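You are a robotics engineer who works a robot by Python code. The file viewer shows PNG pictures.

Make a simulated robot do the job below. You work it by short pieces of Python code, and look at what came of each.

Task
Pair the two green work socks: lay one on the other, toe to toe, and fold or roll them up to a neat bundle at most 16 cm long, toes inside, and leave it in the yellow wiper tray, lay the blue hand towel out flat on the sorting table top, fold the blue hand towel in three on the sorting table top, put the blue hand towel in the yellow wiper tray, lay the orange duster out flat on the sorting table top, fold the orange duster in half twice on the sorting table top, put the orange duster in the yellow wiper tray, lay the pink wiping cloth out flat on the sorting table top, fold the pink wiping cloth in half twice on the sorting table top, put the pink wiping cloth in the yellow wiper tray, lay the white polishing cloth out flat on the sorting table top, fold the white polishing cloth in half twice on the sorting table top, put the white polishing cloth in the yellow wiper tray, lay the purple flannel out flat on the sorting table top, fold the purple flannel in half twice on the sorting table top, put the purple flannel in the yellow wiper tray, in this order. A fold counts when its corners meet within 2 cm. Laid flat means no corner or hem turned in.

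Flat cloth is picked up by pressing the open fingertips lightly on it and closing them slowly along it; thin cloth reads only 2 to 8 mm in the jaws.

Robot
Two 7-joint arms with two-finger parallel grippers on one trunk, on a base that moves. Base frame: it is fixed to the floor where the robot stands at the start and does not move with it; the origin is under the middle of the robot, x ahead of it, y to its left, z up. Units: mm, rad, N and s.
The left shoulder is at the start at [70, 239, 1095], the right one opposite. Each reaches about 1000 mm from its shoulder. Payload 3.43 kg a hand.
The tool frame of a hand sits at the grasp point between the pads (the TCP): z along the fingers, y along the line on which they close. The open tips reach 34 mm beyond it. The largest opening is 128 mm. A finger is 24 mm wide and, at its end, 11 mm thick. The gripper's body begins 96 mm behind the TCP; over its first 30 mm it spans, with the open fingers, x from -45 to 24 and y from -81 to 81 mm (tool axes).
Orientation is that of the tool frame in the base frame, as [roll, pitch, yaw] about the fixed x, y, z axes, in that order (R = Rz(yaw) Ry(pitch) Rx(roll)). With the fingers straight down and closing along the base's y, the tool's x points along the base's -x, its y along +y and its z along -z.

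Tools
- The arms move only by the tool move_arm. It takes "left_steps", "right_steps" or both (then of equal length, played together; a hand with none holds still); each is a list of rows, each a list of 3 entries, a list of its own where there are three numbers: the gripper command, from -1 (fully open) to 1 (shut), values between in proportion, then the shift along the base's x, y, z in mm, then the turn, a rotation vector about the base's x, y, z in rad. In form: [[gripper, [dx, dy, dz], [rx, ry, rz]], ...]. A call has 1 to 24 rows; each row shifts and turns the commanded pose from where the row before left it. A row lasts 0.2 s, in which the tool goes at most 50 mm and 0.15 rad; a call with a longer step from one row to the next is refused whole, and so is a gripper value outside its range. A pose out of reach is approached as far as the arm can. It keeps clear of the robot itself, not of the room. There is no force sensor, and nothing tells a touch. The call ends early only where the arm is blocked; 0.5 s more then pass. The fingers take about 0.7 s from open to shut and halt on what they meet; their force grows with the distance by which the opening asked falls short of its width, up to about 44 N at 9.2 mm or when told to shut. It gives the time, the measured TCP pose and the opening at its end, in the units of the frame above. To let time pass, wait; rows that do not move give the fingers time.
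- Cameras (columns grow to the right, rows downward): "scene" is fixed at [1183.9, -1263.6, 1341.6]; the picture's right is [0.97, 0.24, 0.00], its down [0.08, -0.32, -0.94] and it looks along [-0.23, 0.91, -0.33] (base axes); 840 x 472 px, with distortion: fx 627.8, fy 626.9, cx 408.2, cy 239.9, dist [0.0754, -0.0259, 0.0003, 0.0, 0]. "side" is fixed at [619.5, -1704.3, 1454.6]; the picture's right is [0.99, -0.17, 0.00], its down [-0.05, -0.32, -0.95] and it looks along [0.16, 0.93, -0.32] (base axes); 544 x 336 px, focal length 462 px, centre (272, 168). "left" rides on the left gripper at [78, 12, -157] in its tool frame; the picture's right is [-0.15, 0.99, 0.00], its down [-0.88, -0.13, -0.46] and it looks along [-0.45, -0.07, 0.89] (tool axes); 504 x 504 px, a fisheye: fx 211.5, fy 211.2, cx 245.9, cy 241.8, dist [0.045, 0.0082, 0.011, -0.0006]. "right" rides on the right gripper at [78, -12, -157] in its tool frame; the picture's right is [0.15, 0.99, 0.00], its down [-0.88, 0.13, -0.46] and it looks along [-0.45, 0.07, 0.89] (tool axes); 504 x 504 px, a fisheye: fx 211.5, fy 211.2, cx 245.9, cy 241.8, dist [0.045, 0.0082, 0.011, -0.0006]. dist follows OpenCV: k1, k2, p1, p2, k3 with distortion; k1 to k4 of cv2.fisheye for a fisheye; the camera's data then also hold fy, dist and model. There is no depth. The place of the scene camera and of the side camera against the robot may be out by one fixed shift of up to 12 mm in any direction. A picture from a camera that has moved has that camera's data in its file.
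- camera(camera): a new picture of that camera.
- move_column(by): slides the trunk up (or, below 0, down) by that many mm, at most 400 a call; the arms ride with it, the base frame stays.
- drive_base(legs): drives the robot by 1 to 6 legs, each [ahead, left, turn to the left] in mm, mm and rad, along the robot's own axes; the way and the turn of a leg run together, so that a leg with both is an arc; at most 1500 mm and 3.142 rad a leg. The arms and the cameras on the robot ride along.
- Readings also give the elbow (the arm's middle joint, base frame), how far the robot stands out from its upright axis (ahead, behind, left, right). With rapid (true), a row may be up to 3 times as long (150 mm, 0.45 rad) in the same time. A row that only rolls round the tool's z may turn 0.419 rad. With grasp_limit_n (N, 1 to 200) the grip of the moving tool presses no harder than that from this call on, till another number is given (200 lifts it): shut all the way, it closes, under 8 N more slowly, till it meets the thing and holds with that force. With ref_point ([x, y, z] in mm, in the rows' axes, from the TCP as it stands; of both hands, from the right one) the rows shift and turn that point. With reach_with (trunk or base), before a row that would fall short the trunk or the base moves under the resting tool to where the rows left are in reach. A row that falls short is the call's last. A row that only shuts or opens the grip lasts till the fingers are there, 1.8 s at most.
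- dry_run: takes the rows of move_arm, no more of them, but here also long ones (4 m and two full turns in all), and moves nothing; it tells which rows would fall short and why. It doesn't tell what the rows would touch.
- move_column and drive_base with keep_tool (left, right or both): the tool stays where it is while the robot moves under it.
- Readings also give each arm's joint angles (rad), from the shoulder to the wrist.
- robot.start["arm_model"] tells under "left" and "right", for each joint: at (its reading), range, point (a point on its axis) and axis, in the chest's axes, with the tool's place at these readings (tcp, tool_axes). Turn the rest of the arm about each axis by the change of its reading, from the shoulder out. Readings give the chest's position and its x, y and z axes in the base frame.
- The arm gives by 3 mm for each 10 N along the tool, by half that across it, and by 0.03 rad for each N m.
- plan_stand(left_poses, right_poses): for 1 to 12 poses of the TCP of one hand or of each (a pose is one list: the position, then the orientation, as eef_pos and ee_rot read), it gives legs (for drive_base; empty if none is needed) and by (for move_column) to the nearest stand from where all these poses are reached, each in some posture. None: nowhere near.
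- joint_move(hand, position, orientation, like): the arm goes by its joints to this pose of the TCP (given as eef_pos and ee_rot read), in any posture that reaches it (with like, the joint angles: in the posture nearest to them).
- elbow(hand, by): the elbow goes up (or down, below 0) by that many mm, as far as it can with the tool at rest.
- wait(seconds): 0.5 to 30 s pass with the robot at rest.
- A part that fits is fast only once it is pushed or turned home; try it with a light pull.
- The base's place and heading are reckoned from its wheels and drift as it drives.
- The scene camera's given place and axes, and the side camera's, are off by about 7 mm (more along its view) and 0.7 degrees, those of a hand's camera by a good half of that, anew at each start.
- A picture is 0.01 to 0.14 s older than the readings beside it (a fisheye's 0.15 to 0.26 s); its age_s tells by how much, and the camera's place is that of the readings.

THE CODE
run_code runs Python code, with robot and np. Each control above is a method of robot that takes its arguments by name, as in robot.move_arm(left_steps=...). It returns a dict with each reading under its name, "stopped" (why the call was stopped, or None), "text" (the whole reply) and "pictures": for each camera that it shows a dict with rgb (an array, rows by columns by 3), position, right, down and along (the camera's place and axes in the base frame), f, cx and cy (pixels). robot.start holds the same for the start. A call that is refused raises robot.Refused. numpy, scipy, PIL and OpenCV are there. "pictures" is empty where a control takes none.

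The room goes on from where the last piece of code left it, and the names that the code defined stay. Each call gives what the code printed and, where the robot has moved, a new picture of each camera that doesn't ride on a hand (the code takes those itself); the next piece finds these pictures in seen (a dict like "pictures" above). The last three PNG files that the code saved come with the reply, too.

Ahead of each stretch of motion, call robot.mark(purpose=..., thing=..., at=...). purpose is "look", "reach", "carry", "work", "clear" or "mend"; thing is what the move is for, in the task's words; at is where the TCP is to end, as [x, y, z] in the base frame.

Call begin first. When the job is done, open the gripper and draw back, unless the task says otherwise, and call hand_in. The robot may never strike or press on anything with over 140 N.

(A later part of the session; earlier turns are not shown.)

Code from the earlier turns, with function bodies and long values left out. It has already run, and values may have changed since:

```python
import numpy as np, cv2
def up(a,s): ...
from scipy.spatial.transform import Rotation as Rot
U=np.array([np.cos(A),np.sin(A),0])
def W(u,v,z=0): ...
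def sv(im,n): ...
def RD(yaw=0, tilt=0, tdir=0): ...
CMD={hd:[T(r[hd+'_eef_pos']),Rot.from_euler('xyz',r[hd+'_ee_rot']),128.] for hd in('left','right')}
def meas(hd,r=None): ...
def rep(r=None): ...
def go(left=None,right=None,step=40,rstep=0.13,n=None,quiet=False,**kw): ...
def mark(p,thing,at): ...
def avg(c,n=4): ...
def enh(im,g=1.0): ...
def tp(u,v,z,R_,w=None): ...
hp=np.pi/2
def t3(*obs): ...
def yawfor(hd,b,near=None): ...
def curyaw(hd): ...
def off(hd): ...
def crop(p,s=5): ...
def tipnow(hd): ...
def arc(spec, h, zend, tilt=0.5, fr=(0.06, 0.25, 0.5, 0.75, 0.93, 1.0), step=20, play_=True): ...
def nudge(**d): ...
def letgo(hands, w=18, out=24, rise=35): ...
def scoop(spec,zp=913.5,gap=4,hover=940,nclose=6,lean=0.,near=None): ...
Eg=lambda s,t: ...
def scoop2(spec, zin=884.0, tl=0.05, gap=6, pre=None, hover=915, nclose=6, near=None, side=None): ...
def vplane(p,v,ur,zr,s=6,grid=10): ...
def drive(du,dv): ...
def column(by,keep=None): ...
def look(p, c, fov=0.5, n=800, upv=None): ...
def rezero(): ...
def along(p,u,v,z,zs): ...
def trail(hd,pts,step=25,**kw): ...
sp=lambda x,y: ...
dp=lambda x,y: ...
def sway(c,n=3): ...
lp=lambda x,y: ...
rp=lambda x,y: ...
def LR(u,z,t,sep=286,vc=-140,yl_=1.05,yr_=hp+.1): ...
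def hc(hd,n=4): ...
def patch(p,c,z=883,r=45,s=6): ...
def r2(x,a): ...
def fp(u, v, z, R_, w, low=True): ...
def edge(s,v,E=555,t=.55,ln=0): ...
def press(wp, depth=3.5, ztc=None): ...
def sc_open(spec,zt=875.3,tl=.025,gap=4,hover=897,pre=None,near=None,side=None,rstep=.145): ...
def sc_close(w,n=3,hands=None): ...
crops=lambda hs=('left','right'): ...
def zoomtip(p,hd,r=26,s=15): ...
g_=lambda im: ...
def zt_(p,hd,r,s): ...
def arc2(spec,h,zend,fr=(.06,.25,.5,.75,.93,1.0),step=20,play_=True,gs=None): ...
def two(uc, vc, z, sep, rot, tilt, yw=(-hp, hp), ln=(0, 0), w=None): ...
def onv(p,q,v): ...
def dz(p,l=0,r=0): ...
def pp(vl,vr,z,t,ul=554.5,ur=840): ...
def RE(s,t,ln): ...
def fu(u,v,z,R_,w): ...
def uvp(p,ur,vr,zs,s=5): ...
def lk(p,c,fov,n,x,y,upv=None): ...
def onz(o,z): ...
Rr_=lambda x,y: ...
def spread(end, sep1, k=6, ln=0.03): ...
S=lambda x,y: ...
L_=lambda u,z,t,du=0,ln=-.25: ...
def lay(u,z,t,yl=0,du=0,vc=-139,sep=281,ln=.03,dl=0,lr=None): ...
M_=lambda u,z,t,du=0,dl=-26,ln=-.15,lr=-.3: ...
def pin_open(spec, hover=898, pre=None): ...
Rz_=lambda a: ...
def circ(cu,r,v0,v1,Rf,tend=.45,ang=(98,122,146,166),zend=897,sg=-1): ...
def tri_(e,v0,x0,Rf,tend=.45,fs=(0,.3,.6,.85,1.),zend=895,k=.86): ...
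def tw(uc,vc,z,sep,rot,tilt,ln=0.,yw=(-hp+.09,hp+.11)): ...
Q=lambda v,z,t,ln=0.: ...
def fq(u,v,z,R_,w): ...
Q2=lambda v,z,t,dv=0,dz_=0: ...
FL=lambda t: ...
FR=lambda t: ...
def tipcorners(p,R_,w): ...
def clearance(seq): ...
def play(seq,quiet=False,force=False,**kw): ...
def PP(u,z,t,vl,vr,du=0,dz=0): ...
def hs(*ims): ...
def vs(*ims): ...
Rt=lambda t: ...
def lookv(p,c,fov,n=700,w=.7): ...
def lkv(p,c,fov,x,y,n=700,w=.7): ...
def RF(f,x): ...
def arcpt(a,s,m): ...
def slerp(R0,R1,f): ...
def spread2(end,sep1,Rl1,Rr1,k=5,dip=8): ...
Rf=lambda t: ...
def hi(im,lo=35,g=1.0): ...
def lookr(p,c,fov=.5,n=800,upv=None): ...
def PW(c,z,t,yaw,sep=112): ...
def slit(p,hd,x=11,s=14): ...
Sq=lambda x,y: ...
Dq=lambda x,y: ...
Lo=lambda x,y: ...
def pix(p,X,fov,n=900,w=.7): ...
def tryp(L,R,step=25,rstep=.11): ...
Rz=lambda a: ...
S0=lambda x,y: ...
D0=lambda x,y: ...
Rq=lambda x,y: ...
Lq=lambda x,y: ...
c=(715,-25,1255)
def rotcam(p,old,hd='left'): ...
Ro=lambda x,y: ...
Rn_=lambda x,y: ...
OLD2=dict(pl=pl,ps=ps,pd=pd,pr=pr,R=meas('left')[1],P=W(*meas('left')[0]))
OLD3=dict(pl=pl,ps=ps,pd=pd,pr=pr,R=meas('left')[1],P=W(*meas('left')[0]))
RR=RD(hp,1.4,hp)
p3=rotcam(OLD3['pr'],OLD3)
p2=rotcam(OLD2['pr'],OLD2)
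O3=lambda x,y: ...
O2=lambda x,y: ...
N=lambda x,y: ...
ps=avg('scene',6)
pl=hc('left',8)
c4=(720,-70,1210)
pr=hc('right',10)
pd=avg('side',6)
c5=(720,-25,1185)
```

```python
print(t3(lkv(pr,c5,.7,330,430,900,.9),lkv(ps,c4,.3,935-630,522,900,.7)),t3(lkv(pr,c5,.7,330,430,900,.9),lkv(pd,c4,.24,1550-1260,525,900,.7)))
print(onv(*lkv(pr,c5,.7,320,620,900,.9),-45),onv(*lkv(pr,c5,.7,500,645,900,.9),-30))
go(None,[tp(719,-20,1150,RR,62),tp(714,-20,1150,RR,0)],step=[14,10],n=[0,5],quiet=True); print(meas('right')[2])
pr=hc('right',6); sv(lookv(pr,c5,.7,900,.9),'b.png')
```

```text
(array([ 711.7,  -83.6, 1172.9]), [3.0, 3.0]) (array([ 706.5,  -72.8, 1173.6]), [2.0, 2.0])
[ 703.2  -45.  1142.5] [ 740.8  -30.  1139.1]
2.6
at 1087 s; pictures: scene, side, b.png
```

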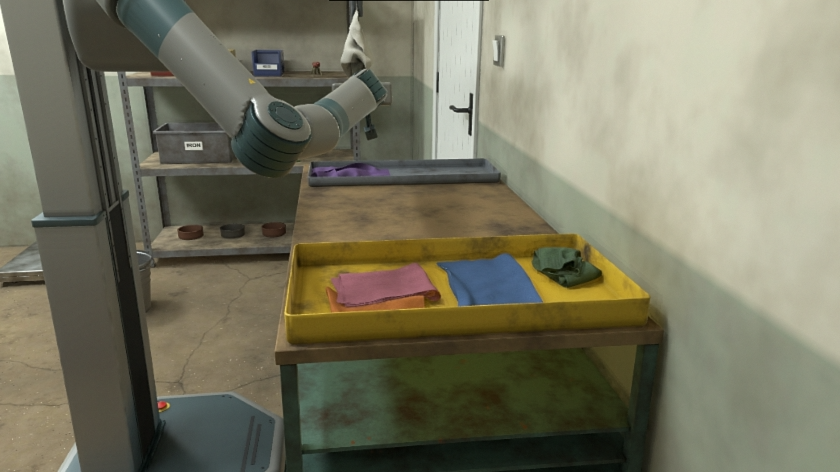

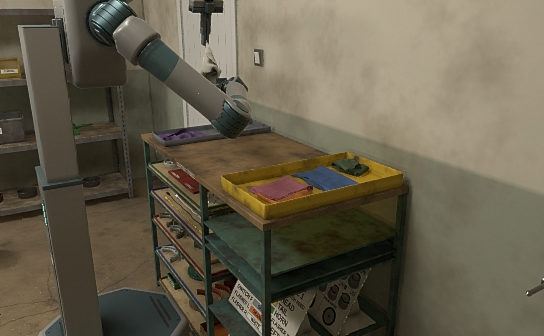

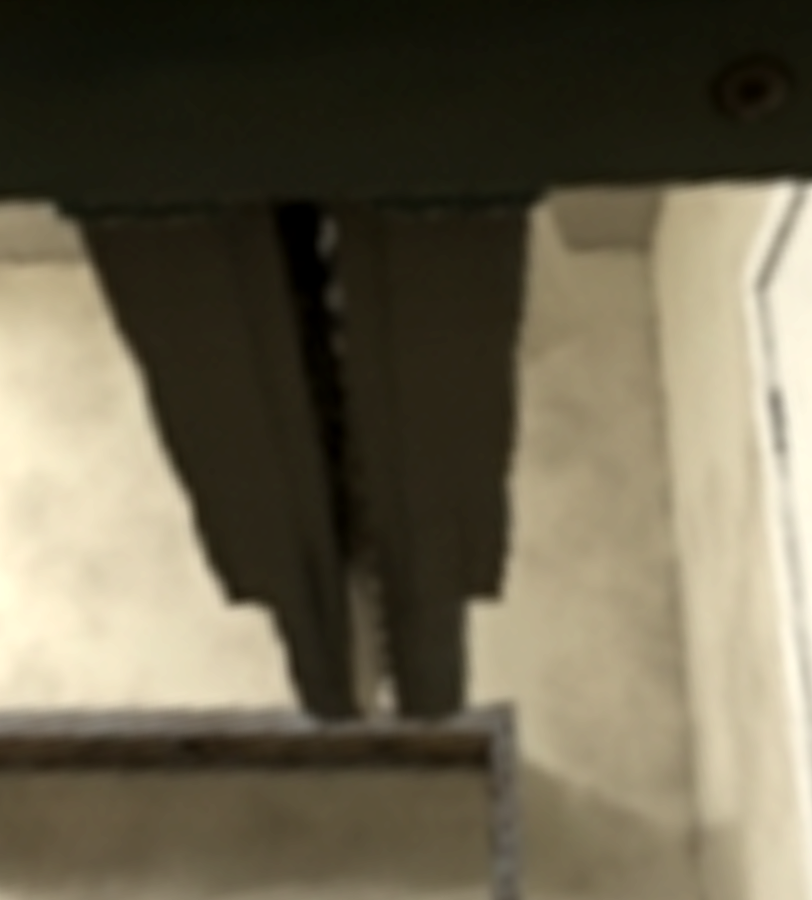

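```python
mark('mend','white polishing cloth',(715,0,1385))
go([tp(715,-15,1335,CMD['left'][1]),tp(715,0,1385,CMD['left'][1])],None,step=6,n=[4,0],quiet=True,grasp_limit_n=4); rep()
pr=hc('right',4); ps=avg('scene',6); pd=avg('side',6); pl=hc('left',8)
c4=(720,-30,1260)
sv(hs(lookv(ps,c4,.26,900,.7),lookv(pd,c4,.22,900,.7)),'a.png')
sv(look(pl,c4,1.0,900,upv=U),'b.png')
```

```text
left [ 716.9   -6.1 1419.1] err [1.9 0.6 0.8] rot 0.005 w 1.7 q [2.2, 0.48, -1.78, 1.88, 2.08, -1.7, -0.23]
right [ 715.   -54.4 1155.5] err [ 1.  -0.9 -0.3] rot 0.010 w 2.8 q [0.73, 0.55, -1.09, 1.92, 1.82, -0.56, -0.93]
t 1089.9 stopped None chest z 1430.2
at 1091 s; pictures: scene, side, a.png, b.png
```

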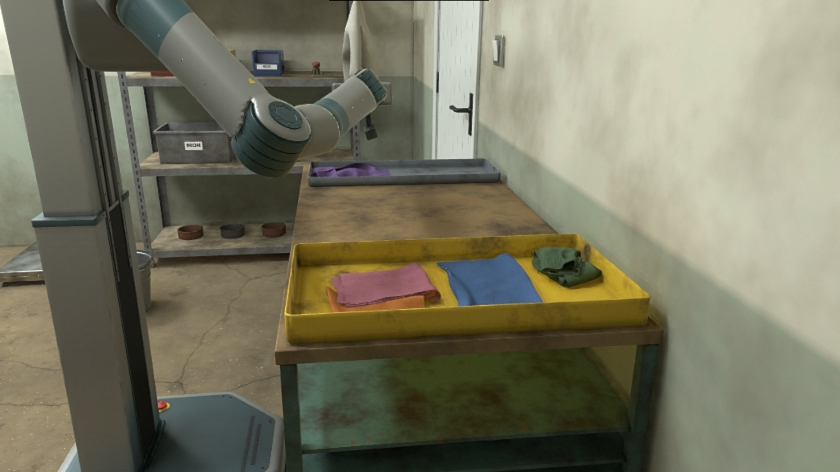

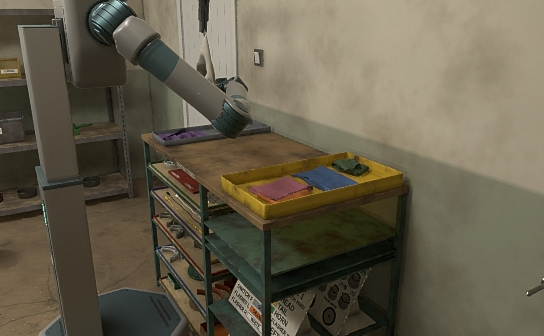

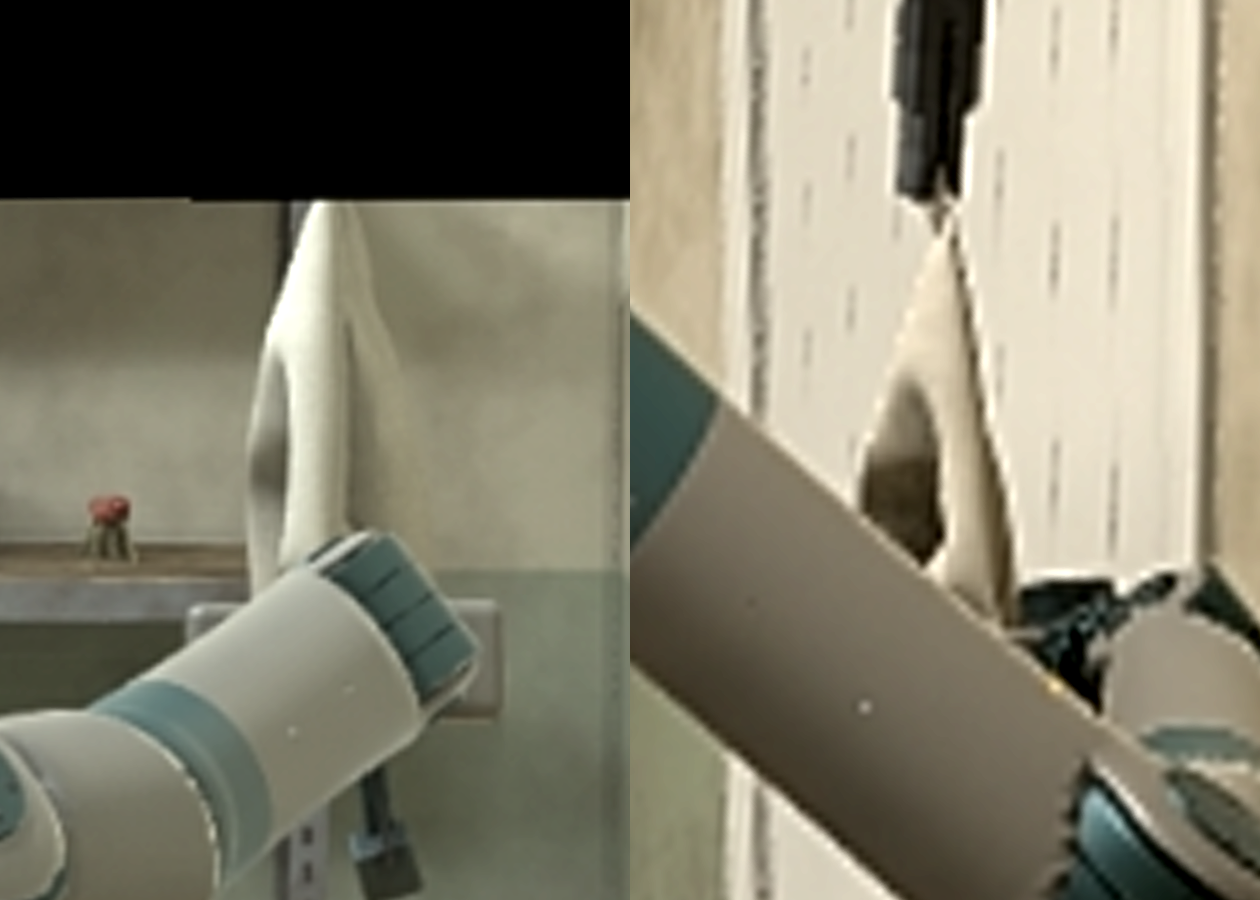

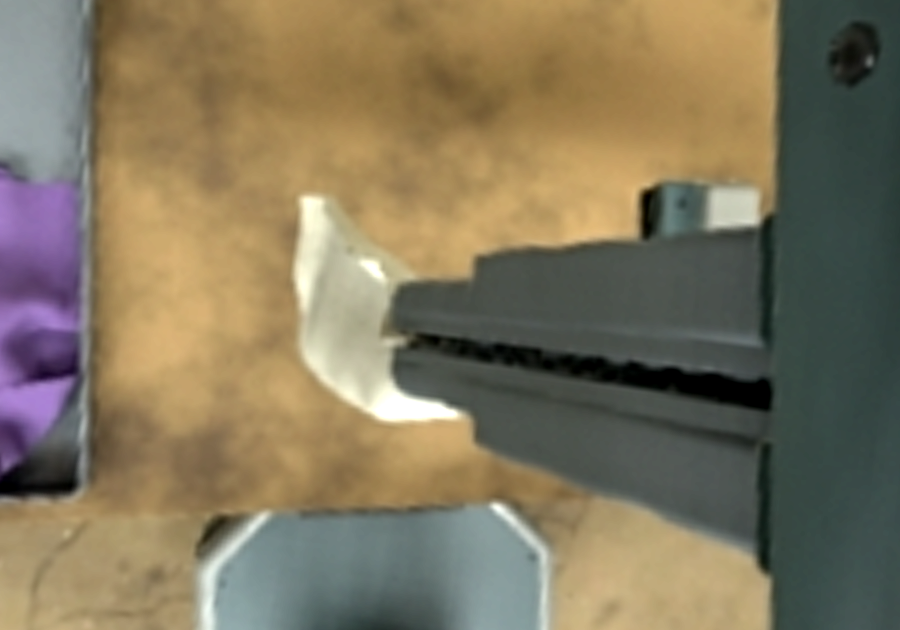

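```python
mark('mend','white polishing cloth',(715,-170,1200))
go([tp(715,0,1382,CMD['left'][1])],None,n=[3],quiet=True,grasp_limit_n=200); print(meas('left')[2])
go([tp(715,-5,1360,CMD['left'][1]),tp(715,-10,1345,CMD['left'][1]),None],[tp(714,-20,1135,RR,50),tp(714,-100,1130,RR,60),tp(714,-190,1200,RR,60)],step=[8,18,25],n=[4,0,0],quiet=True); rep()
robot.wait(seconds=1.5)
pr=hc('right',8); ps=avg('scene',6); pd=avg('side',6); pl=hc('left',8)
c4=(720,-20,1200)
sv(hs(lookv(pr,c4,1.0,900,.7),lookv(ps,c4,.3,900,.7),lookv(pd,c4,.24,900,.7)),'a.png')
sv(look(pl,c4,1.0,900,upv=U),'b.png')
```

```text
1.6
left [ 719.   -17.5 1380. ] err [ 4.  -0.8  1.7] rot 0.005 w 1.6 q [2.15, 0.45, -1.81, 1.93, 2.04, -1.63, -0.19]
right [ 717.1 -224.2 1205.5] err [ 3.1 -0.7 -0.3] rot 0.008 w 59.4 q [0.63, 0.87, -0.82, 2.01, 2.18, -0.78, -1.14]
t 1095.4 stopped None chest z 1430.5
at 1097 s; pictures: scene, side, a.png, b.png
```

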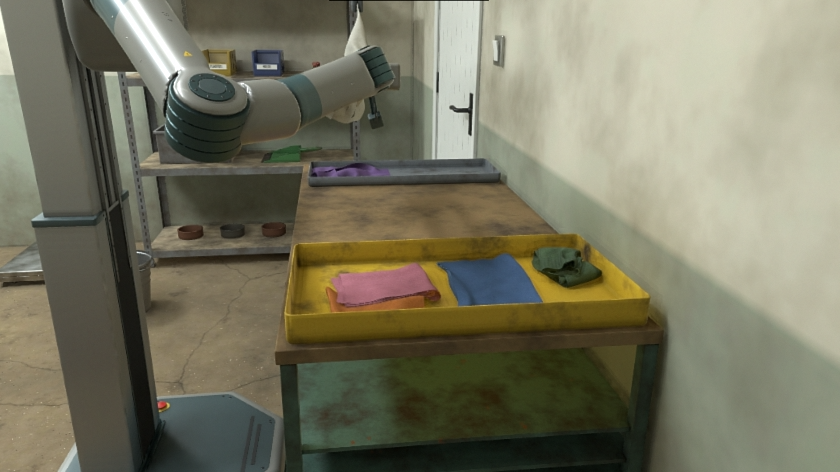

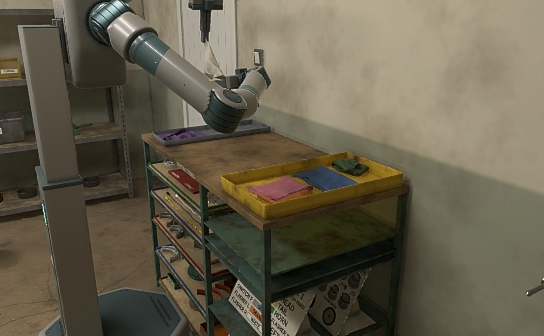

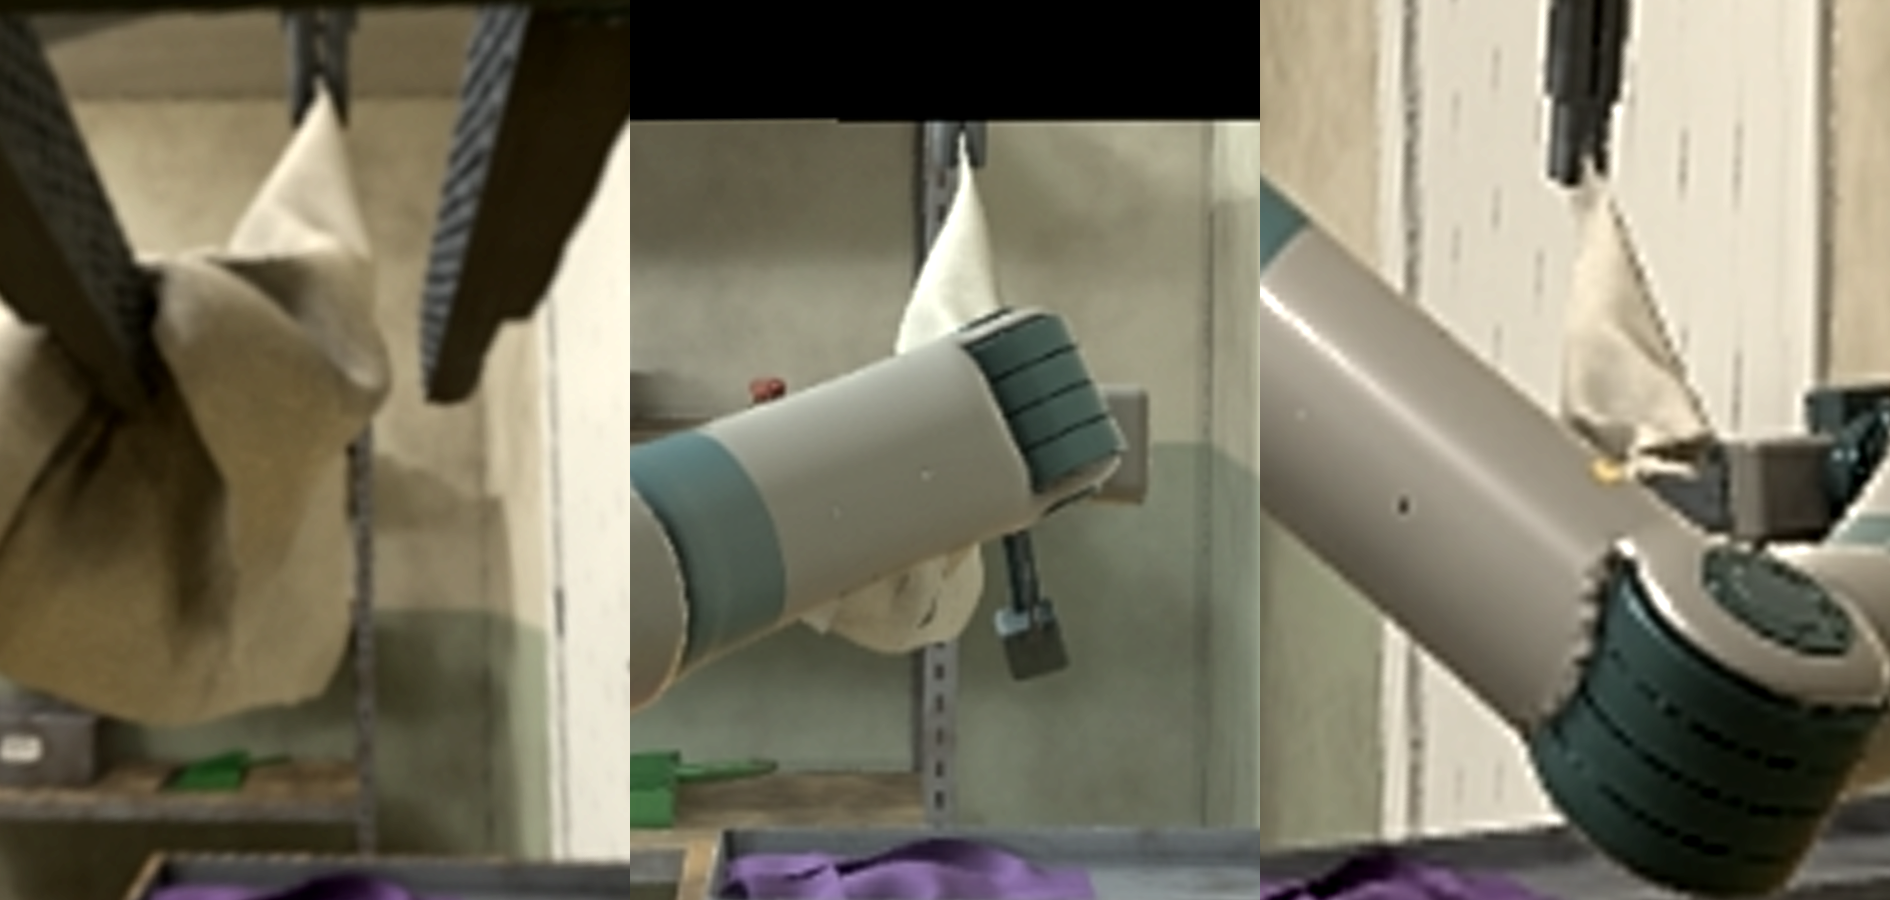

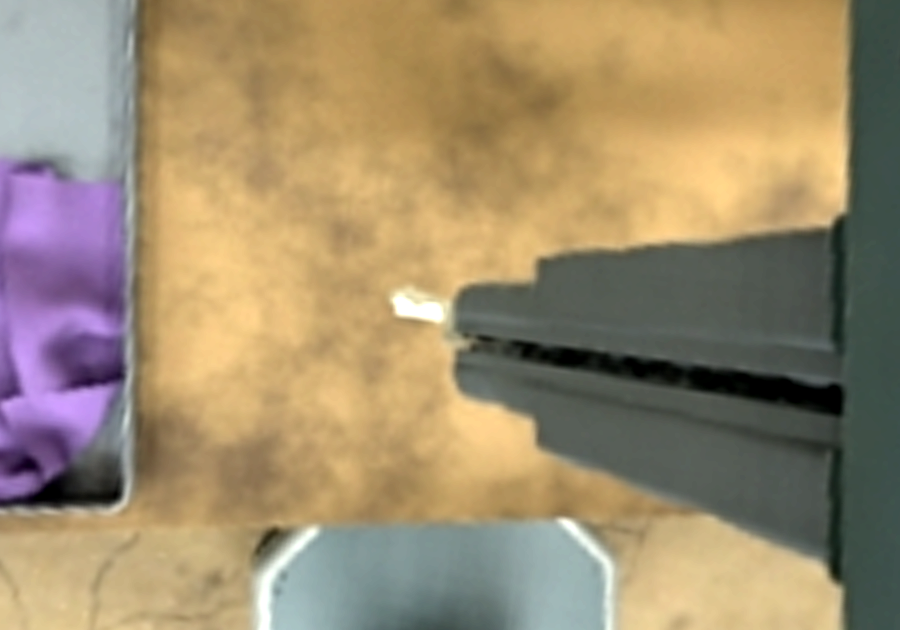

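```python
sv(hs(up(enh(pr['rgb'])[::-1,::-1].copy(),2),look(pd,(700,-170,1200),.2,900)),'a.png')
```

```text
at 1097 s; pictures: a.png
```

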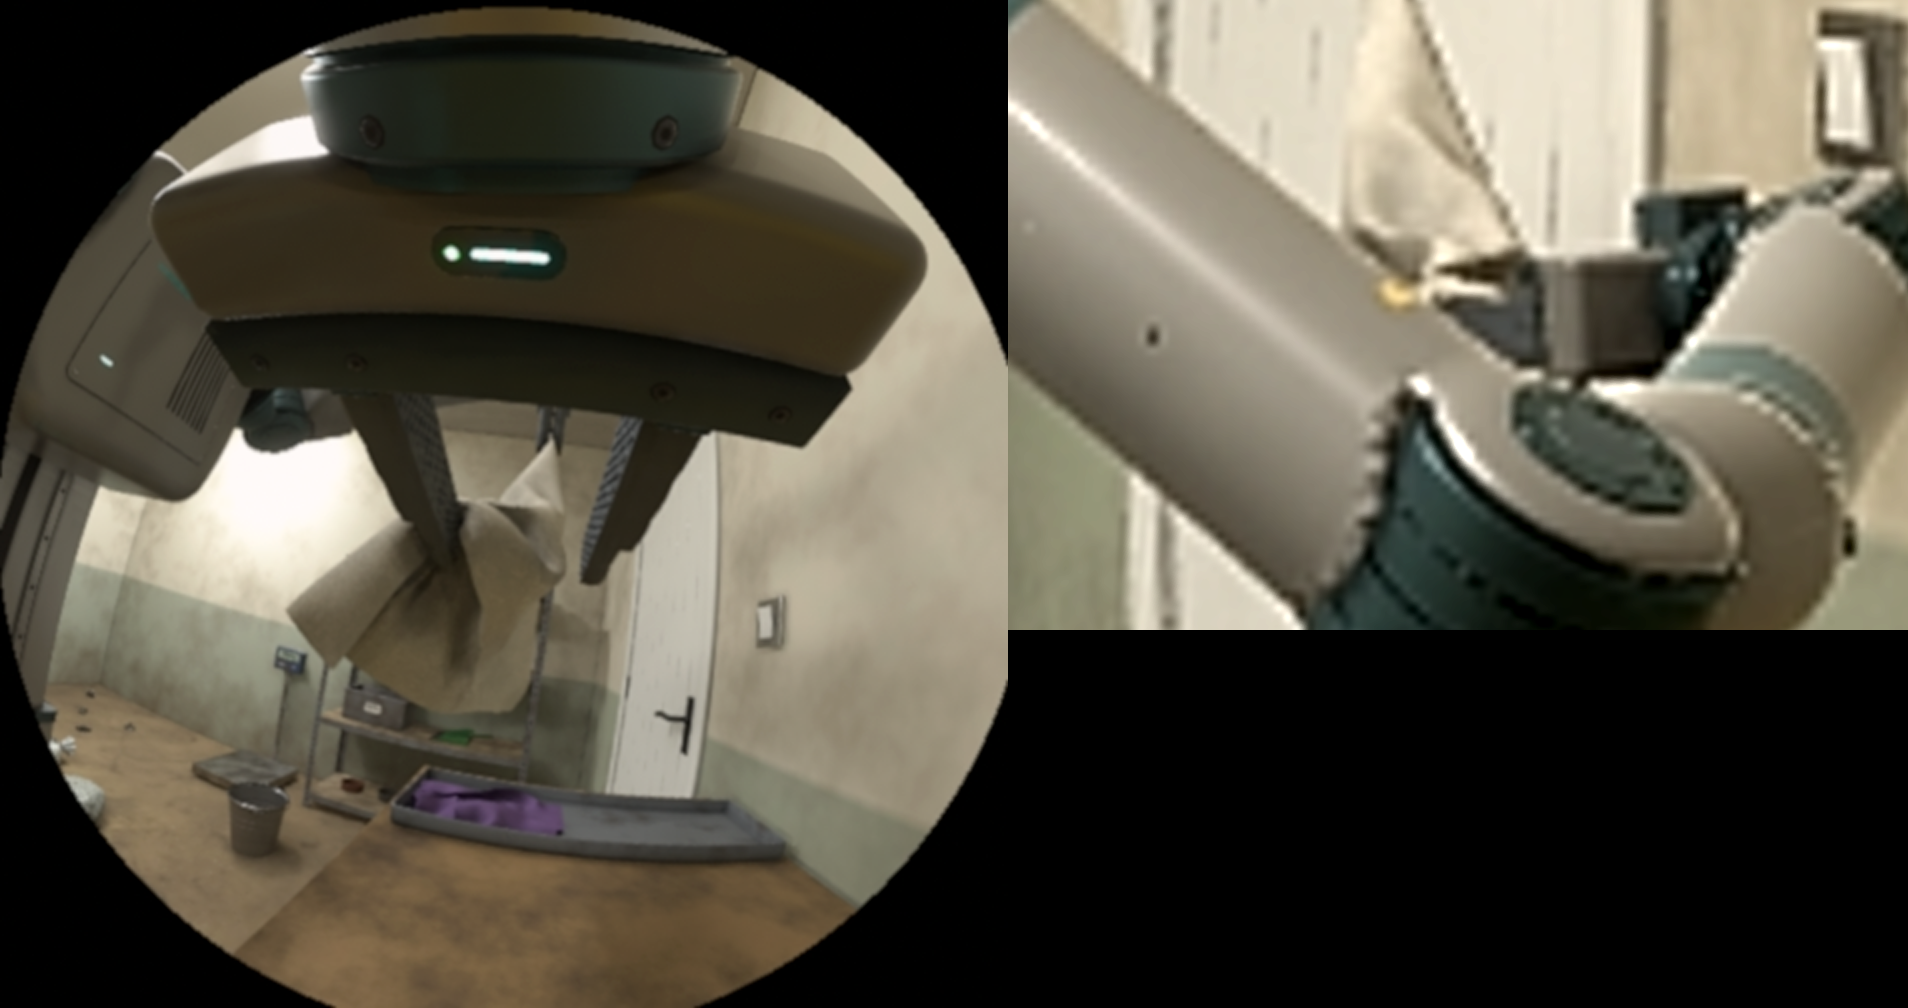

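```python
mark('mend','white polishing cloth',(714,-240,1080))
go(None,[tp(714,-225,1150,RD(hp,.95,hp),60),tp(714,-275,1110,RD(hp,1.0,hp),60),tp(714,-250,1075,RD(hp,1.35,hp),60)],step=16,rstep=.1,quiet=True); rep()
robot.wait(seconds=2)
pr=hc('right',8); ps=avg('scene',6); pd=avg('side',6); pl=hc('left',8)
c4=(720,-20,1160)
sv(hs(lookv(pr,(720,-20,1090),1.0,900,.7),lookv(ps,c4,.36,900,.7),lookv(pd,c4,.28,900,.7)),'a.png')
sv(look(pl,c4,1.0,900,upv=U),'b.png')
```

```text
left [ 718.7  -17.9 1380.1] err [ 3.7 -1.1  1.8] rot 0.005 w 1.6 q [2.15, 0.45, -1.81, 1.93, 2.04, -1.63, -0.19]
right [ 714.1 -283.3 1081.4] err [ 0.1 -0.1 -1. ] rot 0.006 w 59.4 q [0.47, 0.89, -0.82, 1.78, 2.29, -0.91, -1.52]
t 1100.2 stopped None chest z 1431.6
at 1104 s; pictures: scene, side, a.png, b.png
```

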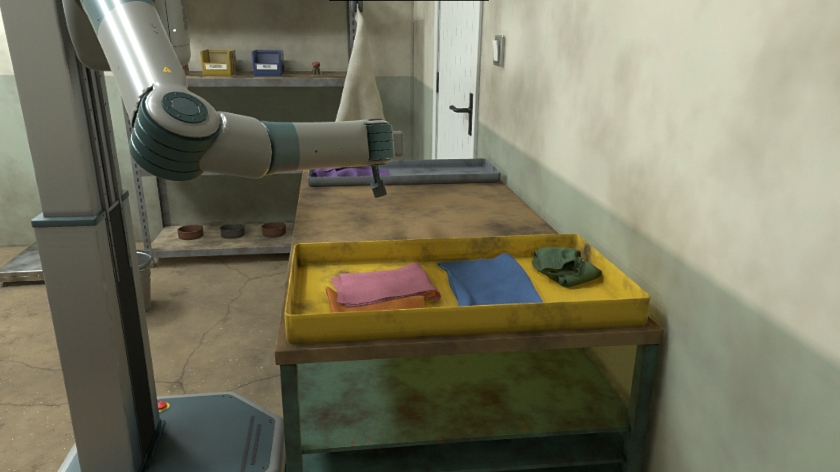

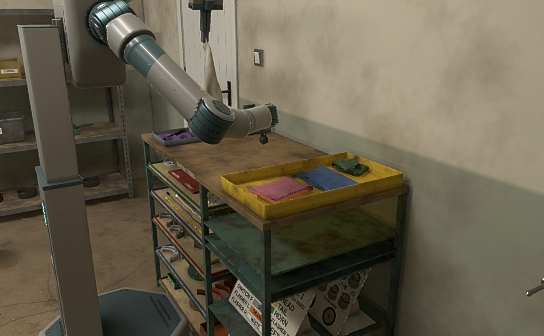

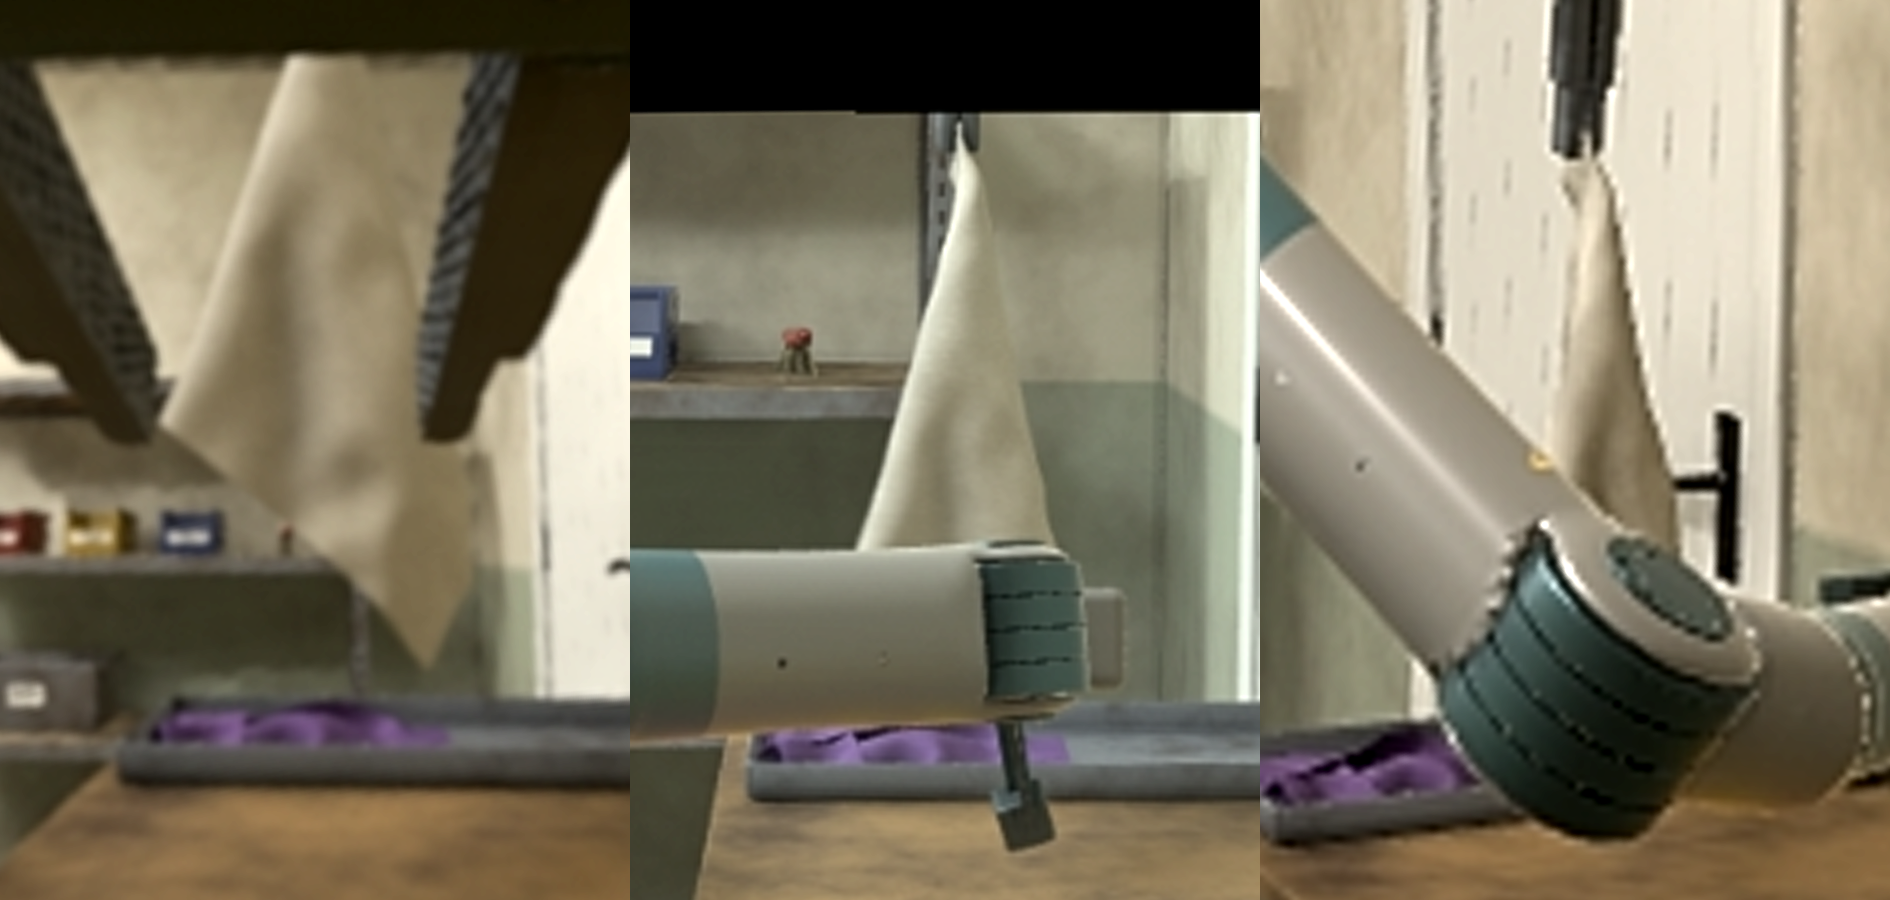

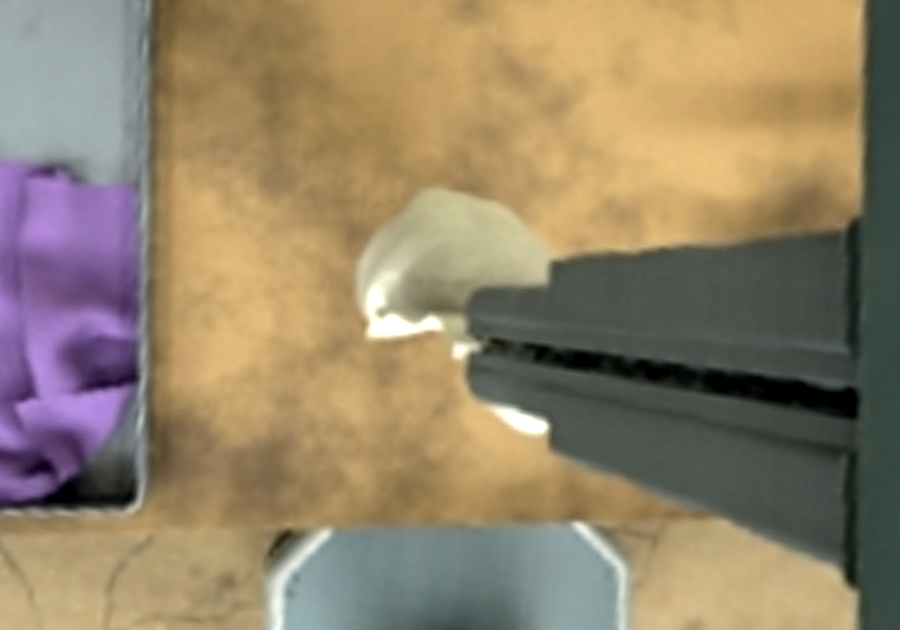

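```python
OLD=dict(pl=pl,ps=ps,pd=pd,pr=pr,R=meas('left')[1],P=W(*meas('left')[0]))
mark('mend','white polishing cloth',(715,-10,1345))
go([tp(715,-10,1345,RD(-hp+1.1,.08,0)),tp(715,-10,1345,RD(-hp+2.2,0,0))],None,step=15,rstep=.13,quiet=True)
robot.wait(seconds=2)
pr=hc('right',8); ps=avg('scene',6); pd=avg('side',6); pl=hc('left',8)
c6=(720,-20,1090)
sv(hs(lookv(pr,c6,.9,900,.8),look(pl,(715,-10,1100),.6,900,upv=U)),'a.png')
```

```text
at 1111 s; pictures: scene, side, a.png
```

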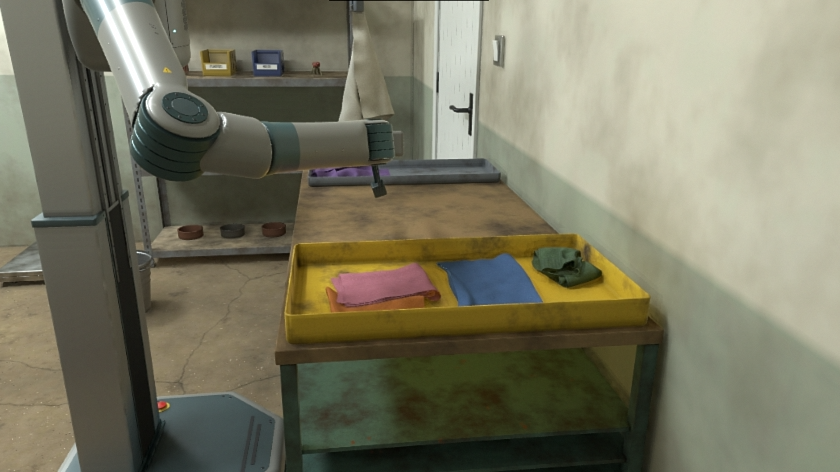

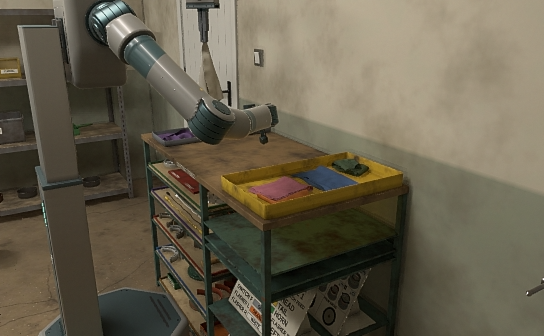

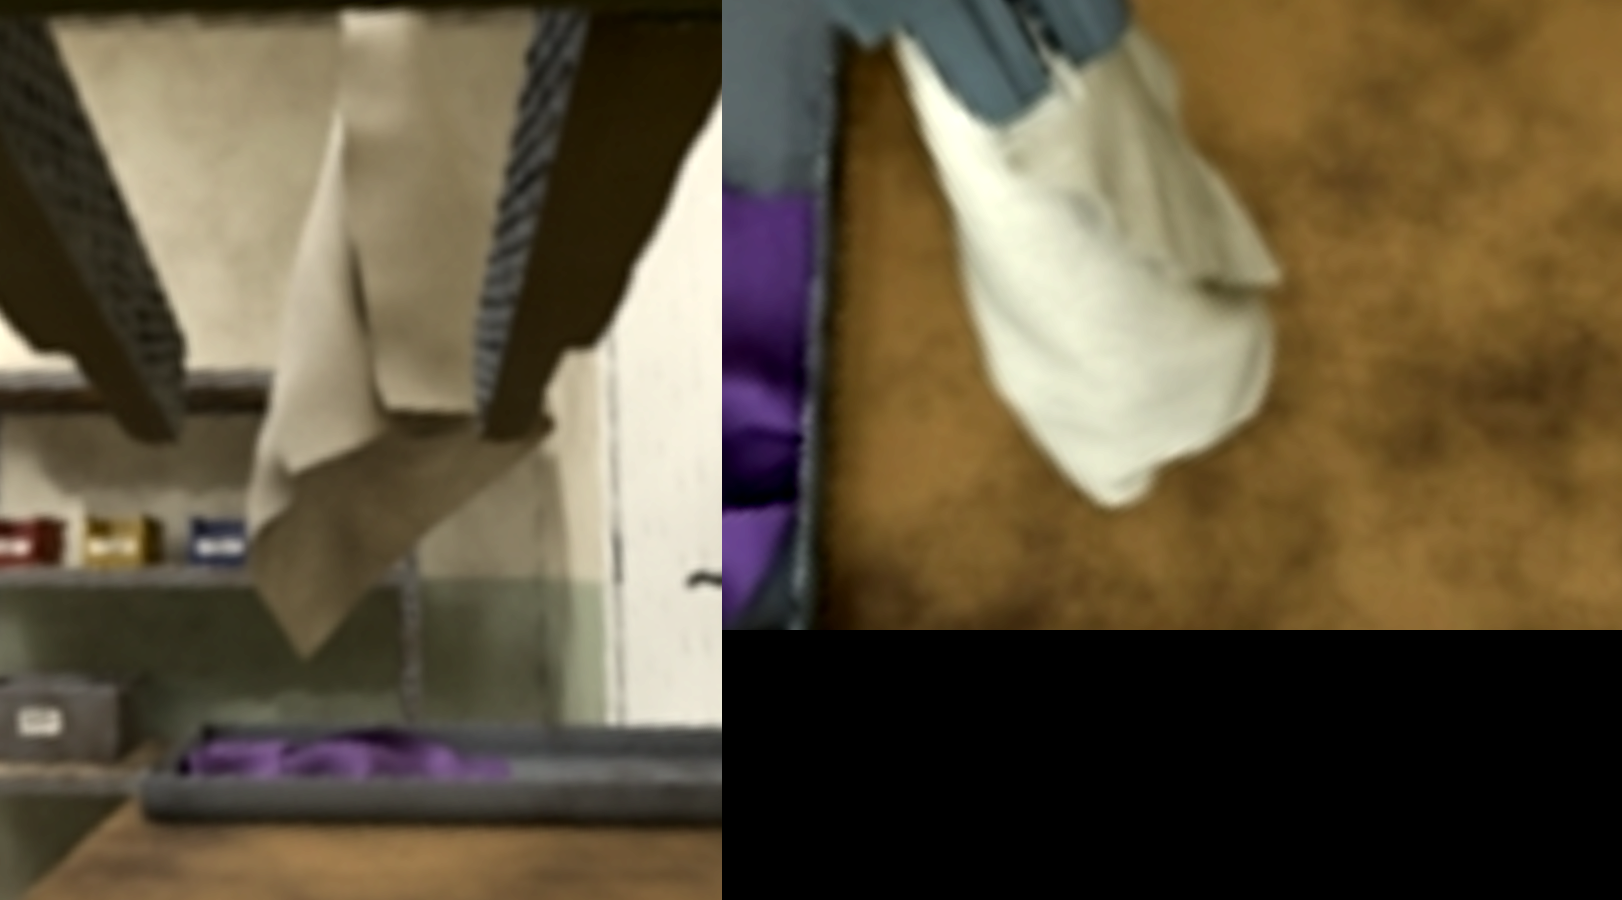

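```python
def yawcam(p,ang,t_old,t_new):
    D=Rot.from_euler('z',ang); q=dict(p); q['position']=W(*t_new)+D.apply(p['position']-W(*t_old))
    for k in ('right','down','along'): q[k]=D.apply(p[k])
    return q
tl=np.array([718,-12,1346.])
pro=yawcam(OLD['pr'],2.2,tl,tl)
Ro=lambda x,y:(pro,lkv(OLD['pr'],(720,-20,1090),1.0,x,y,900,.7)[1]); Rn_=lambda x,y:lkv(pr,c6,.9,x,y,900,.8)
Lq=lambda x,y:lk(pl,(715,-10,1100),.6,900,x-722,y,upv=U)
print('D',t3(Ro(430,668),Rn_(305,660)))
def match(xy_new,line_old):
    best=min(((sum(t3(Ro(*(np.array(line_old[0])*(1-f)+np.array(line_old[1])*f)),Rn_(*xy_new))[1]),f) for f in np.linspace(0,1,41)))
    f=best[1]; return t3(Ro(*(np.array(line_old[0])*(1-f)+np.array(line_old[1])*f)),Rn_(*xy_new)),f
print('steep',match((265,600),[(430,668),(470,580)]))
print('shallow',match((365,595),[(430,668),(330,562)]))
print('c1',t3(Rn_(385,408),Lq(1280,283)),'c2',t3(Rn_(385,432),Lq(1272,335)))
rep()
```

```text
D (array([692.6,  40.5, 989.3]), [3.9, 3.9])
steep ((array([ 671.1,   48.4, 1022. ]), [0.0, 0.0]), np.float64(0.9))
shallow ((array([ 721.7,   14. , 1025.4]), [0.0, 0.0]), np.float64(0.8))
c1 (array([ 727. ,  -42.4, 1104.2]), [3.7, 3.7]) c2 (array([ 720.1,  -39.9, 1093.5]), [10.6, 10.6])
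left [ 718.3  -11.5 1381.5] err [ 3.3 -1.5  2.5] rot 0.003 w 1.6 q [2.4, 0.49, -2.13, 1.97, 2.22, -1.25, 1.79]
right [ 714.4 -282.8 1081.6] err [ 0.4  0.3 -0.8] rot 0.006 w 59.4 q [0.47, 0.89, -0.83, 1.78, 2.29, -0.91, -1.51]
t 1107.8 stopped None chest z 1429.9
at 1111 s; pictures: none, as the robot has not moved
```

```python
mark('mend','white polishing cloth',(700,-70,1085))
RLs=RD(-hp+2.2-4.1,0,0); RU=RD(hp,1.9,hp)
L=[tp(720,-10,1375,RD(-hp+2.2-1.4,0,0)),tp(722,-10,1405,RD(-hp+2.2-2.8,0,0)),tp(725,-10,1430,RLs)]
R=[tp(710,-220,1072,RD(hp,1.55,hp),60),tp(705,-185,1065,RD(hp,1.75,hp),55),tp(700,-150,1055,RU,50)]
if tryp(L,R,20,.145):
    go(L,R,step=20,rstep=.145,quiet=True); rep()
    robot.wait(seconds=2)
    pr=hc('right',8); ps=avg('scene',6); pd=avg('side',6); pl=hc('left',8)
    c6=(700,-60,1100)
    sv(hs(lookv(pr,c6,.7,900,.8),lookv(ps,c6,.2,900,.7),look(pl,(715,-30,1150),.5,600,upv=U)),'a.png')
```

```text
None every row is in reach
left [ 727.2  -11.3 1465.6] err [ 2.2 -1.3  1.6] rot 0.005 w 1.6 q [2.08, 0.55, -1.5, 1.8, 2.08, -1.79, -2.14]
right [ 701.1 -181.  1043.2] err [ 1.1  1.2 -0.8] rot 0.004 w 50.8 q [0.23, 0.43, -0.59, 1.44, 2.48, -1.2, -1.89]
t 1119.2 stopped None chest z 1429.6
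at 1121 s; pictures: scene, side, a.png
```

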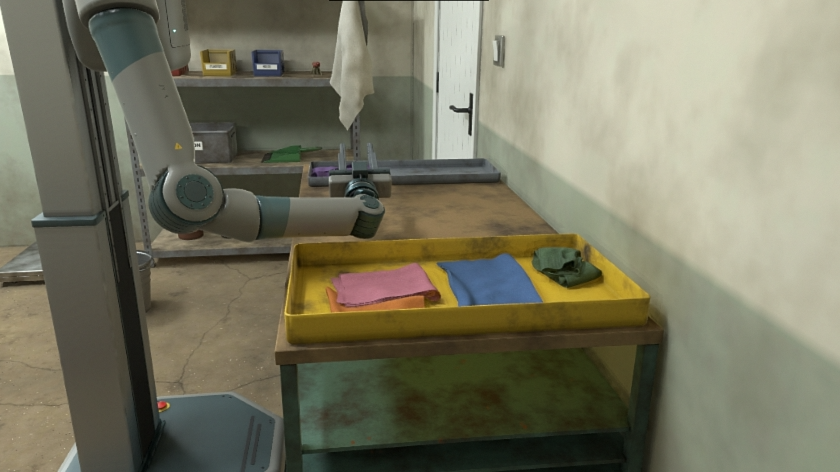

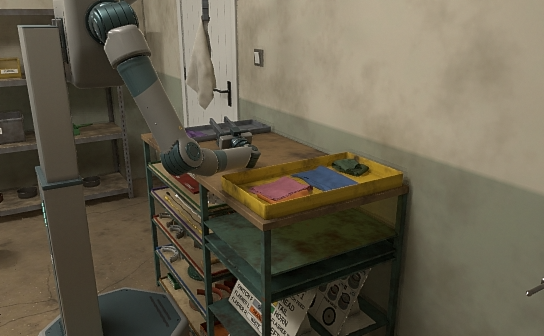

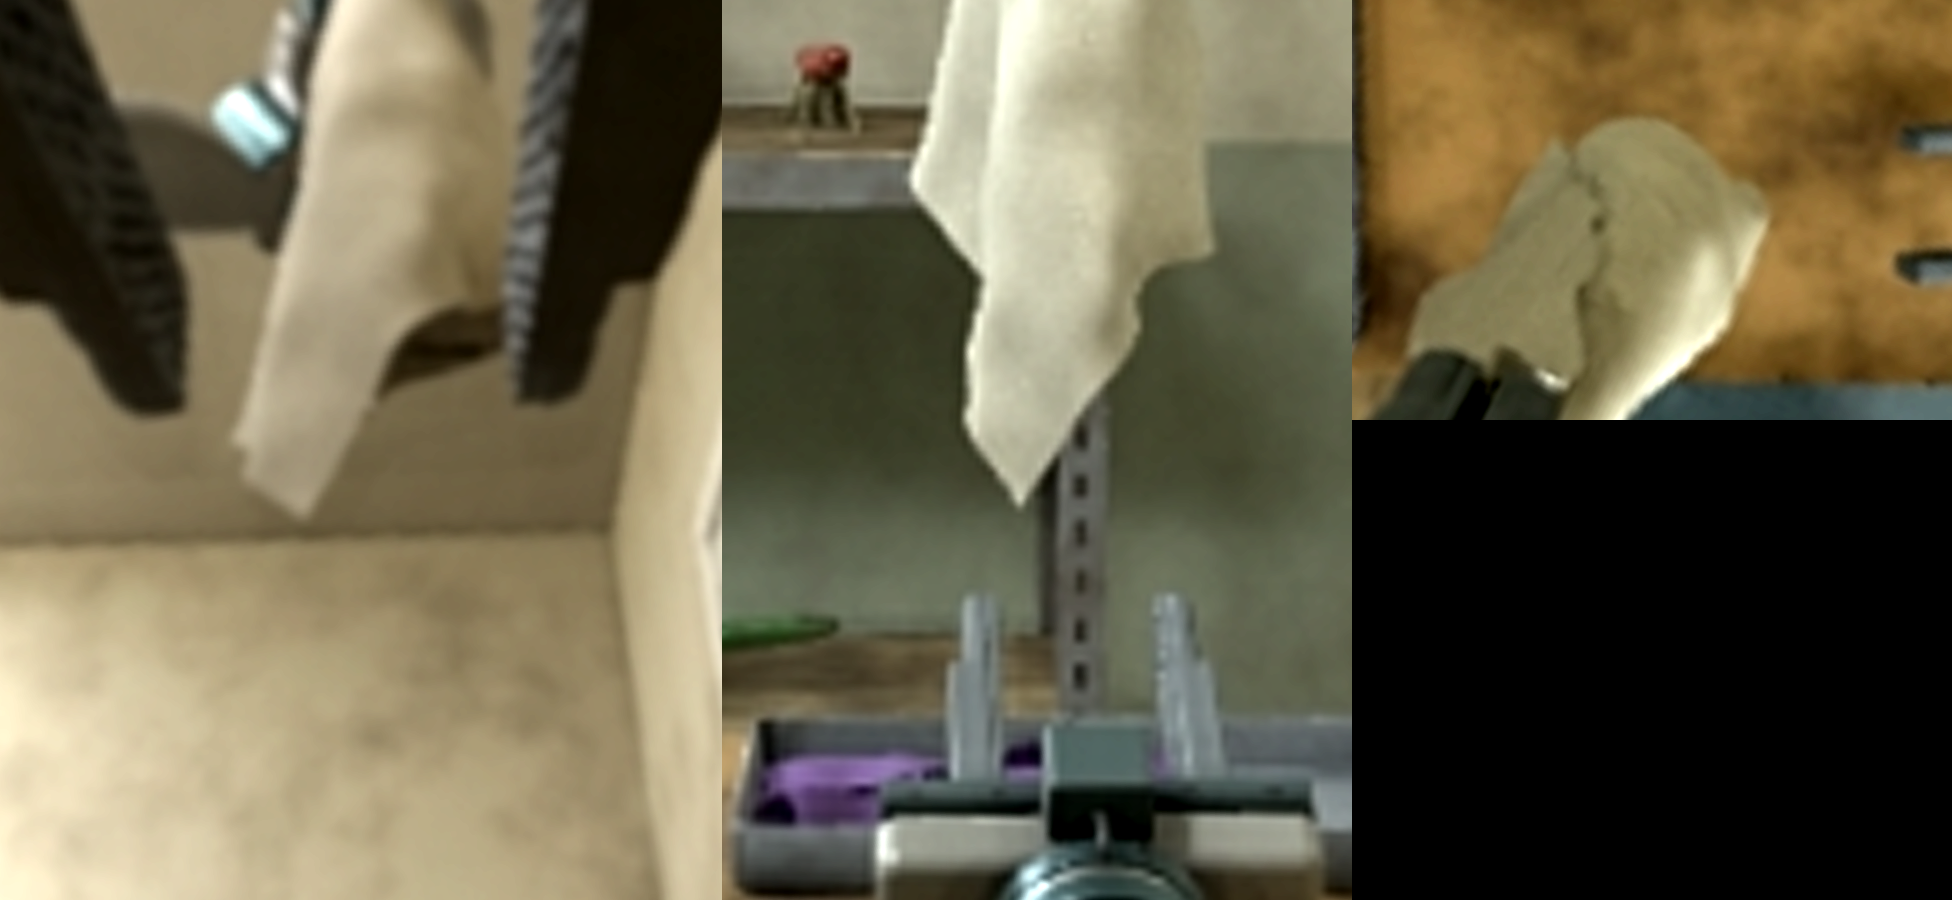

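```python
Rn_=lambda x,y:lkv(pr,c6,.7,x,y,900,.8); Sq=lambda x,y:lkv(ps,c6,.2,x-722,y,900,.7); Lq=lambda x,y:lk(pl,(715,-30,1150),.5,600,x-1352,y,upv=U)
print('D',t3(Rn_(305,520),Sq(1020,508)),'steep',t3(Rn_(400,340),Sq(1138,325)),'oth',t3(Rn_(245,478),Sq(968,425)))
print('fing',t3(Rn_(180,405),Sq(998,610)),t3(Rn_(520,402),Sq(1158,605)),tipnow('right'))
print('L',t3(Lq(1768,215),Rn_(305,520)),t3(Lq(1768,215),Rn_(400,340)),t3(Lq(1728,325),Rn_(305,520)),t3(Lq(1728,325),Sq(1020,508)))
sv(hs(lookv(pd,c6,.16,800,.8),look(pl,(705,-60,1100),.3,900,upv=U)),'a.png')
```

```text
D (array([ 690.9,  -62.3, 1079.2]), [3.4, 3.4]) steep (array([ 722.9,  -53.3, 1141.9]), [12.9, 12.9]) oth (array([ 673.3,  -43.1, 1105.5]), [3.4, 3.4])
fing (array([ 678.7, -134.7, 1056. ]), [6.1, 6.1]) (array([ 735. , -128.4, 1057.9]), [3.4, 3.4]) [ 700. -150. 1055.]
L (array([ 693.4,  -82.8, 1063.5]), [3.9, 3.9]) (array([ 708.8,  -78.3, 1118.7]), [1.5, 1.5]) (array([ 669.2,  -57.6, 1090.1]), [18.6, 18.6]) (array([ 672.7,  -64.5, 1086.3]), [22.3, 22.3])
at 1121 s; pictures: a.png
```

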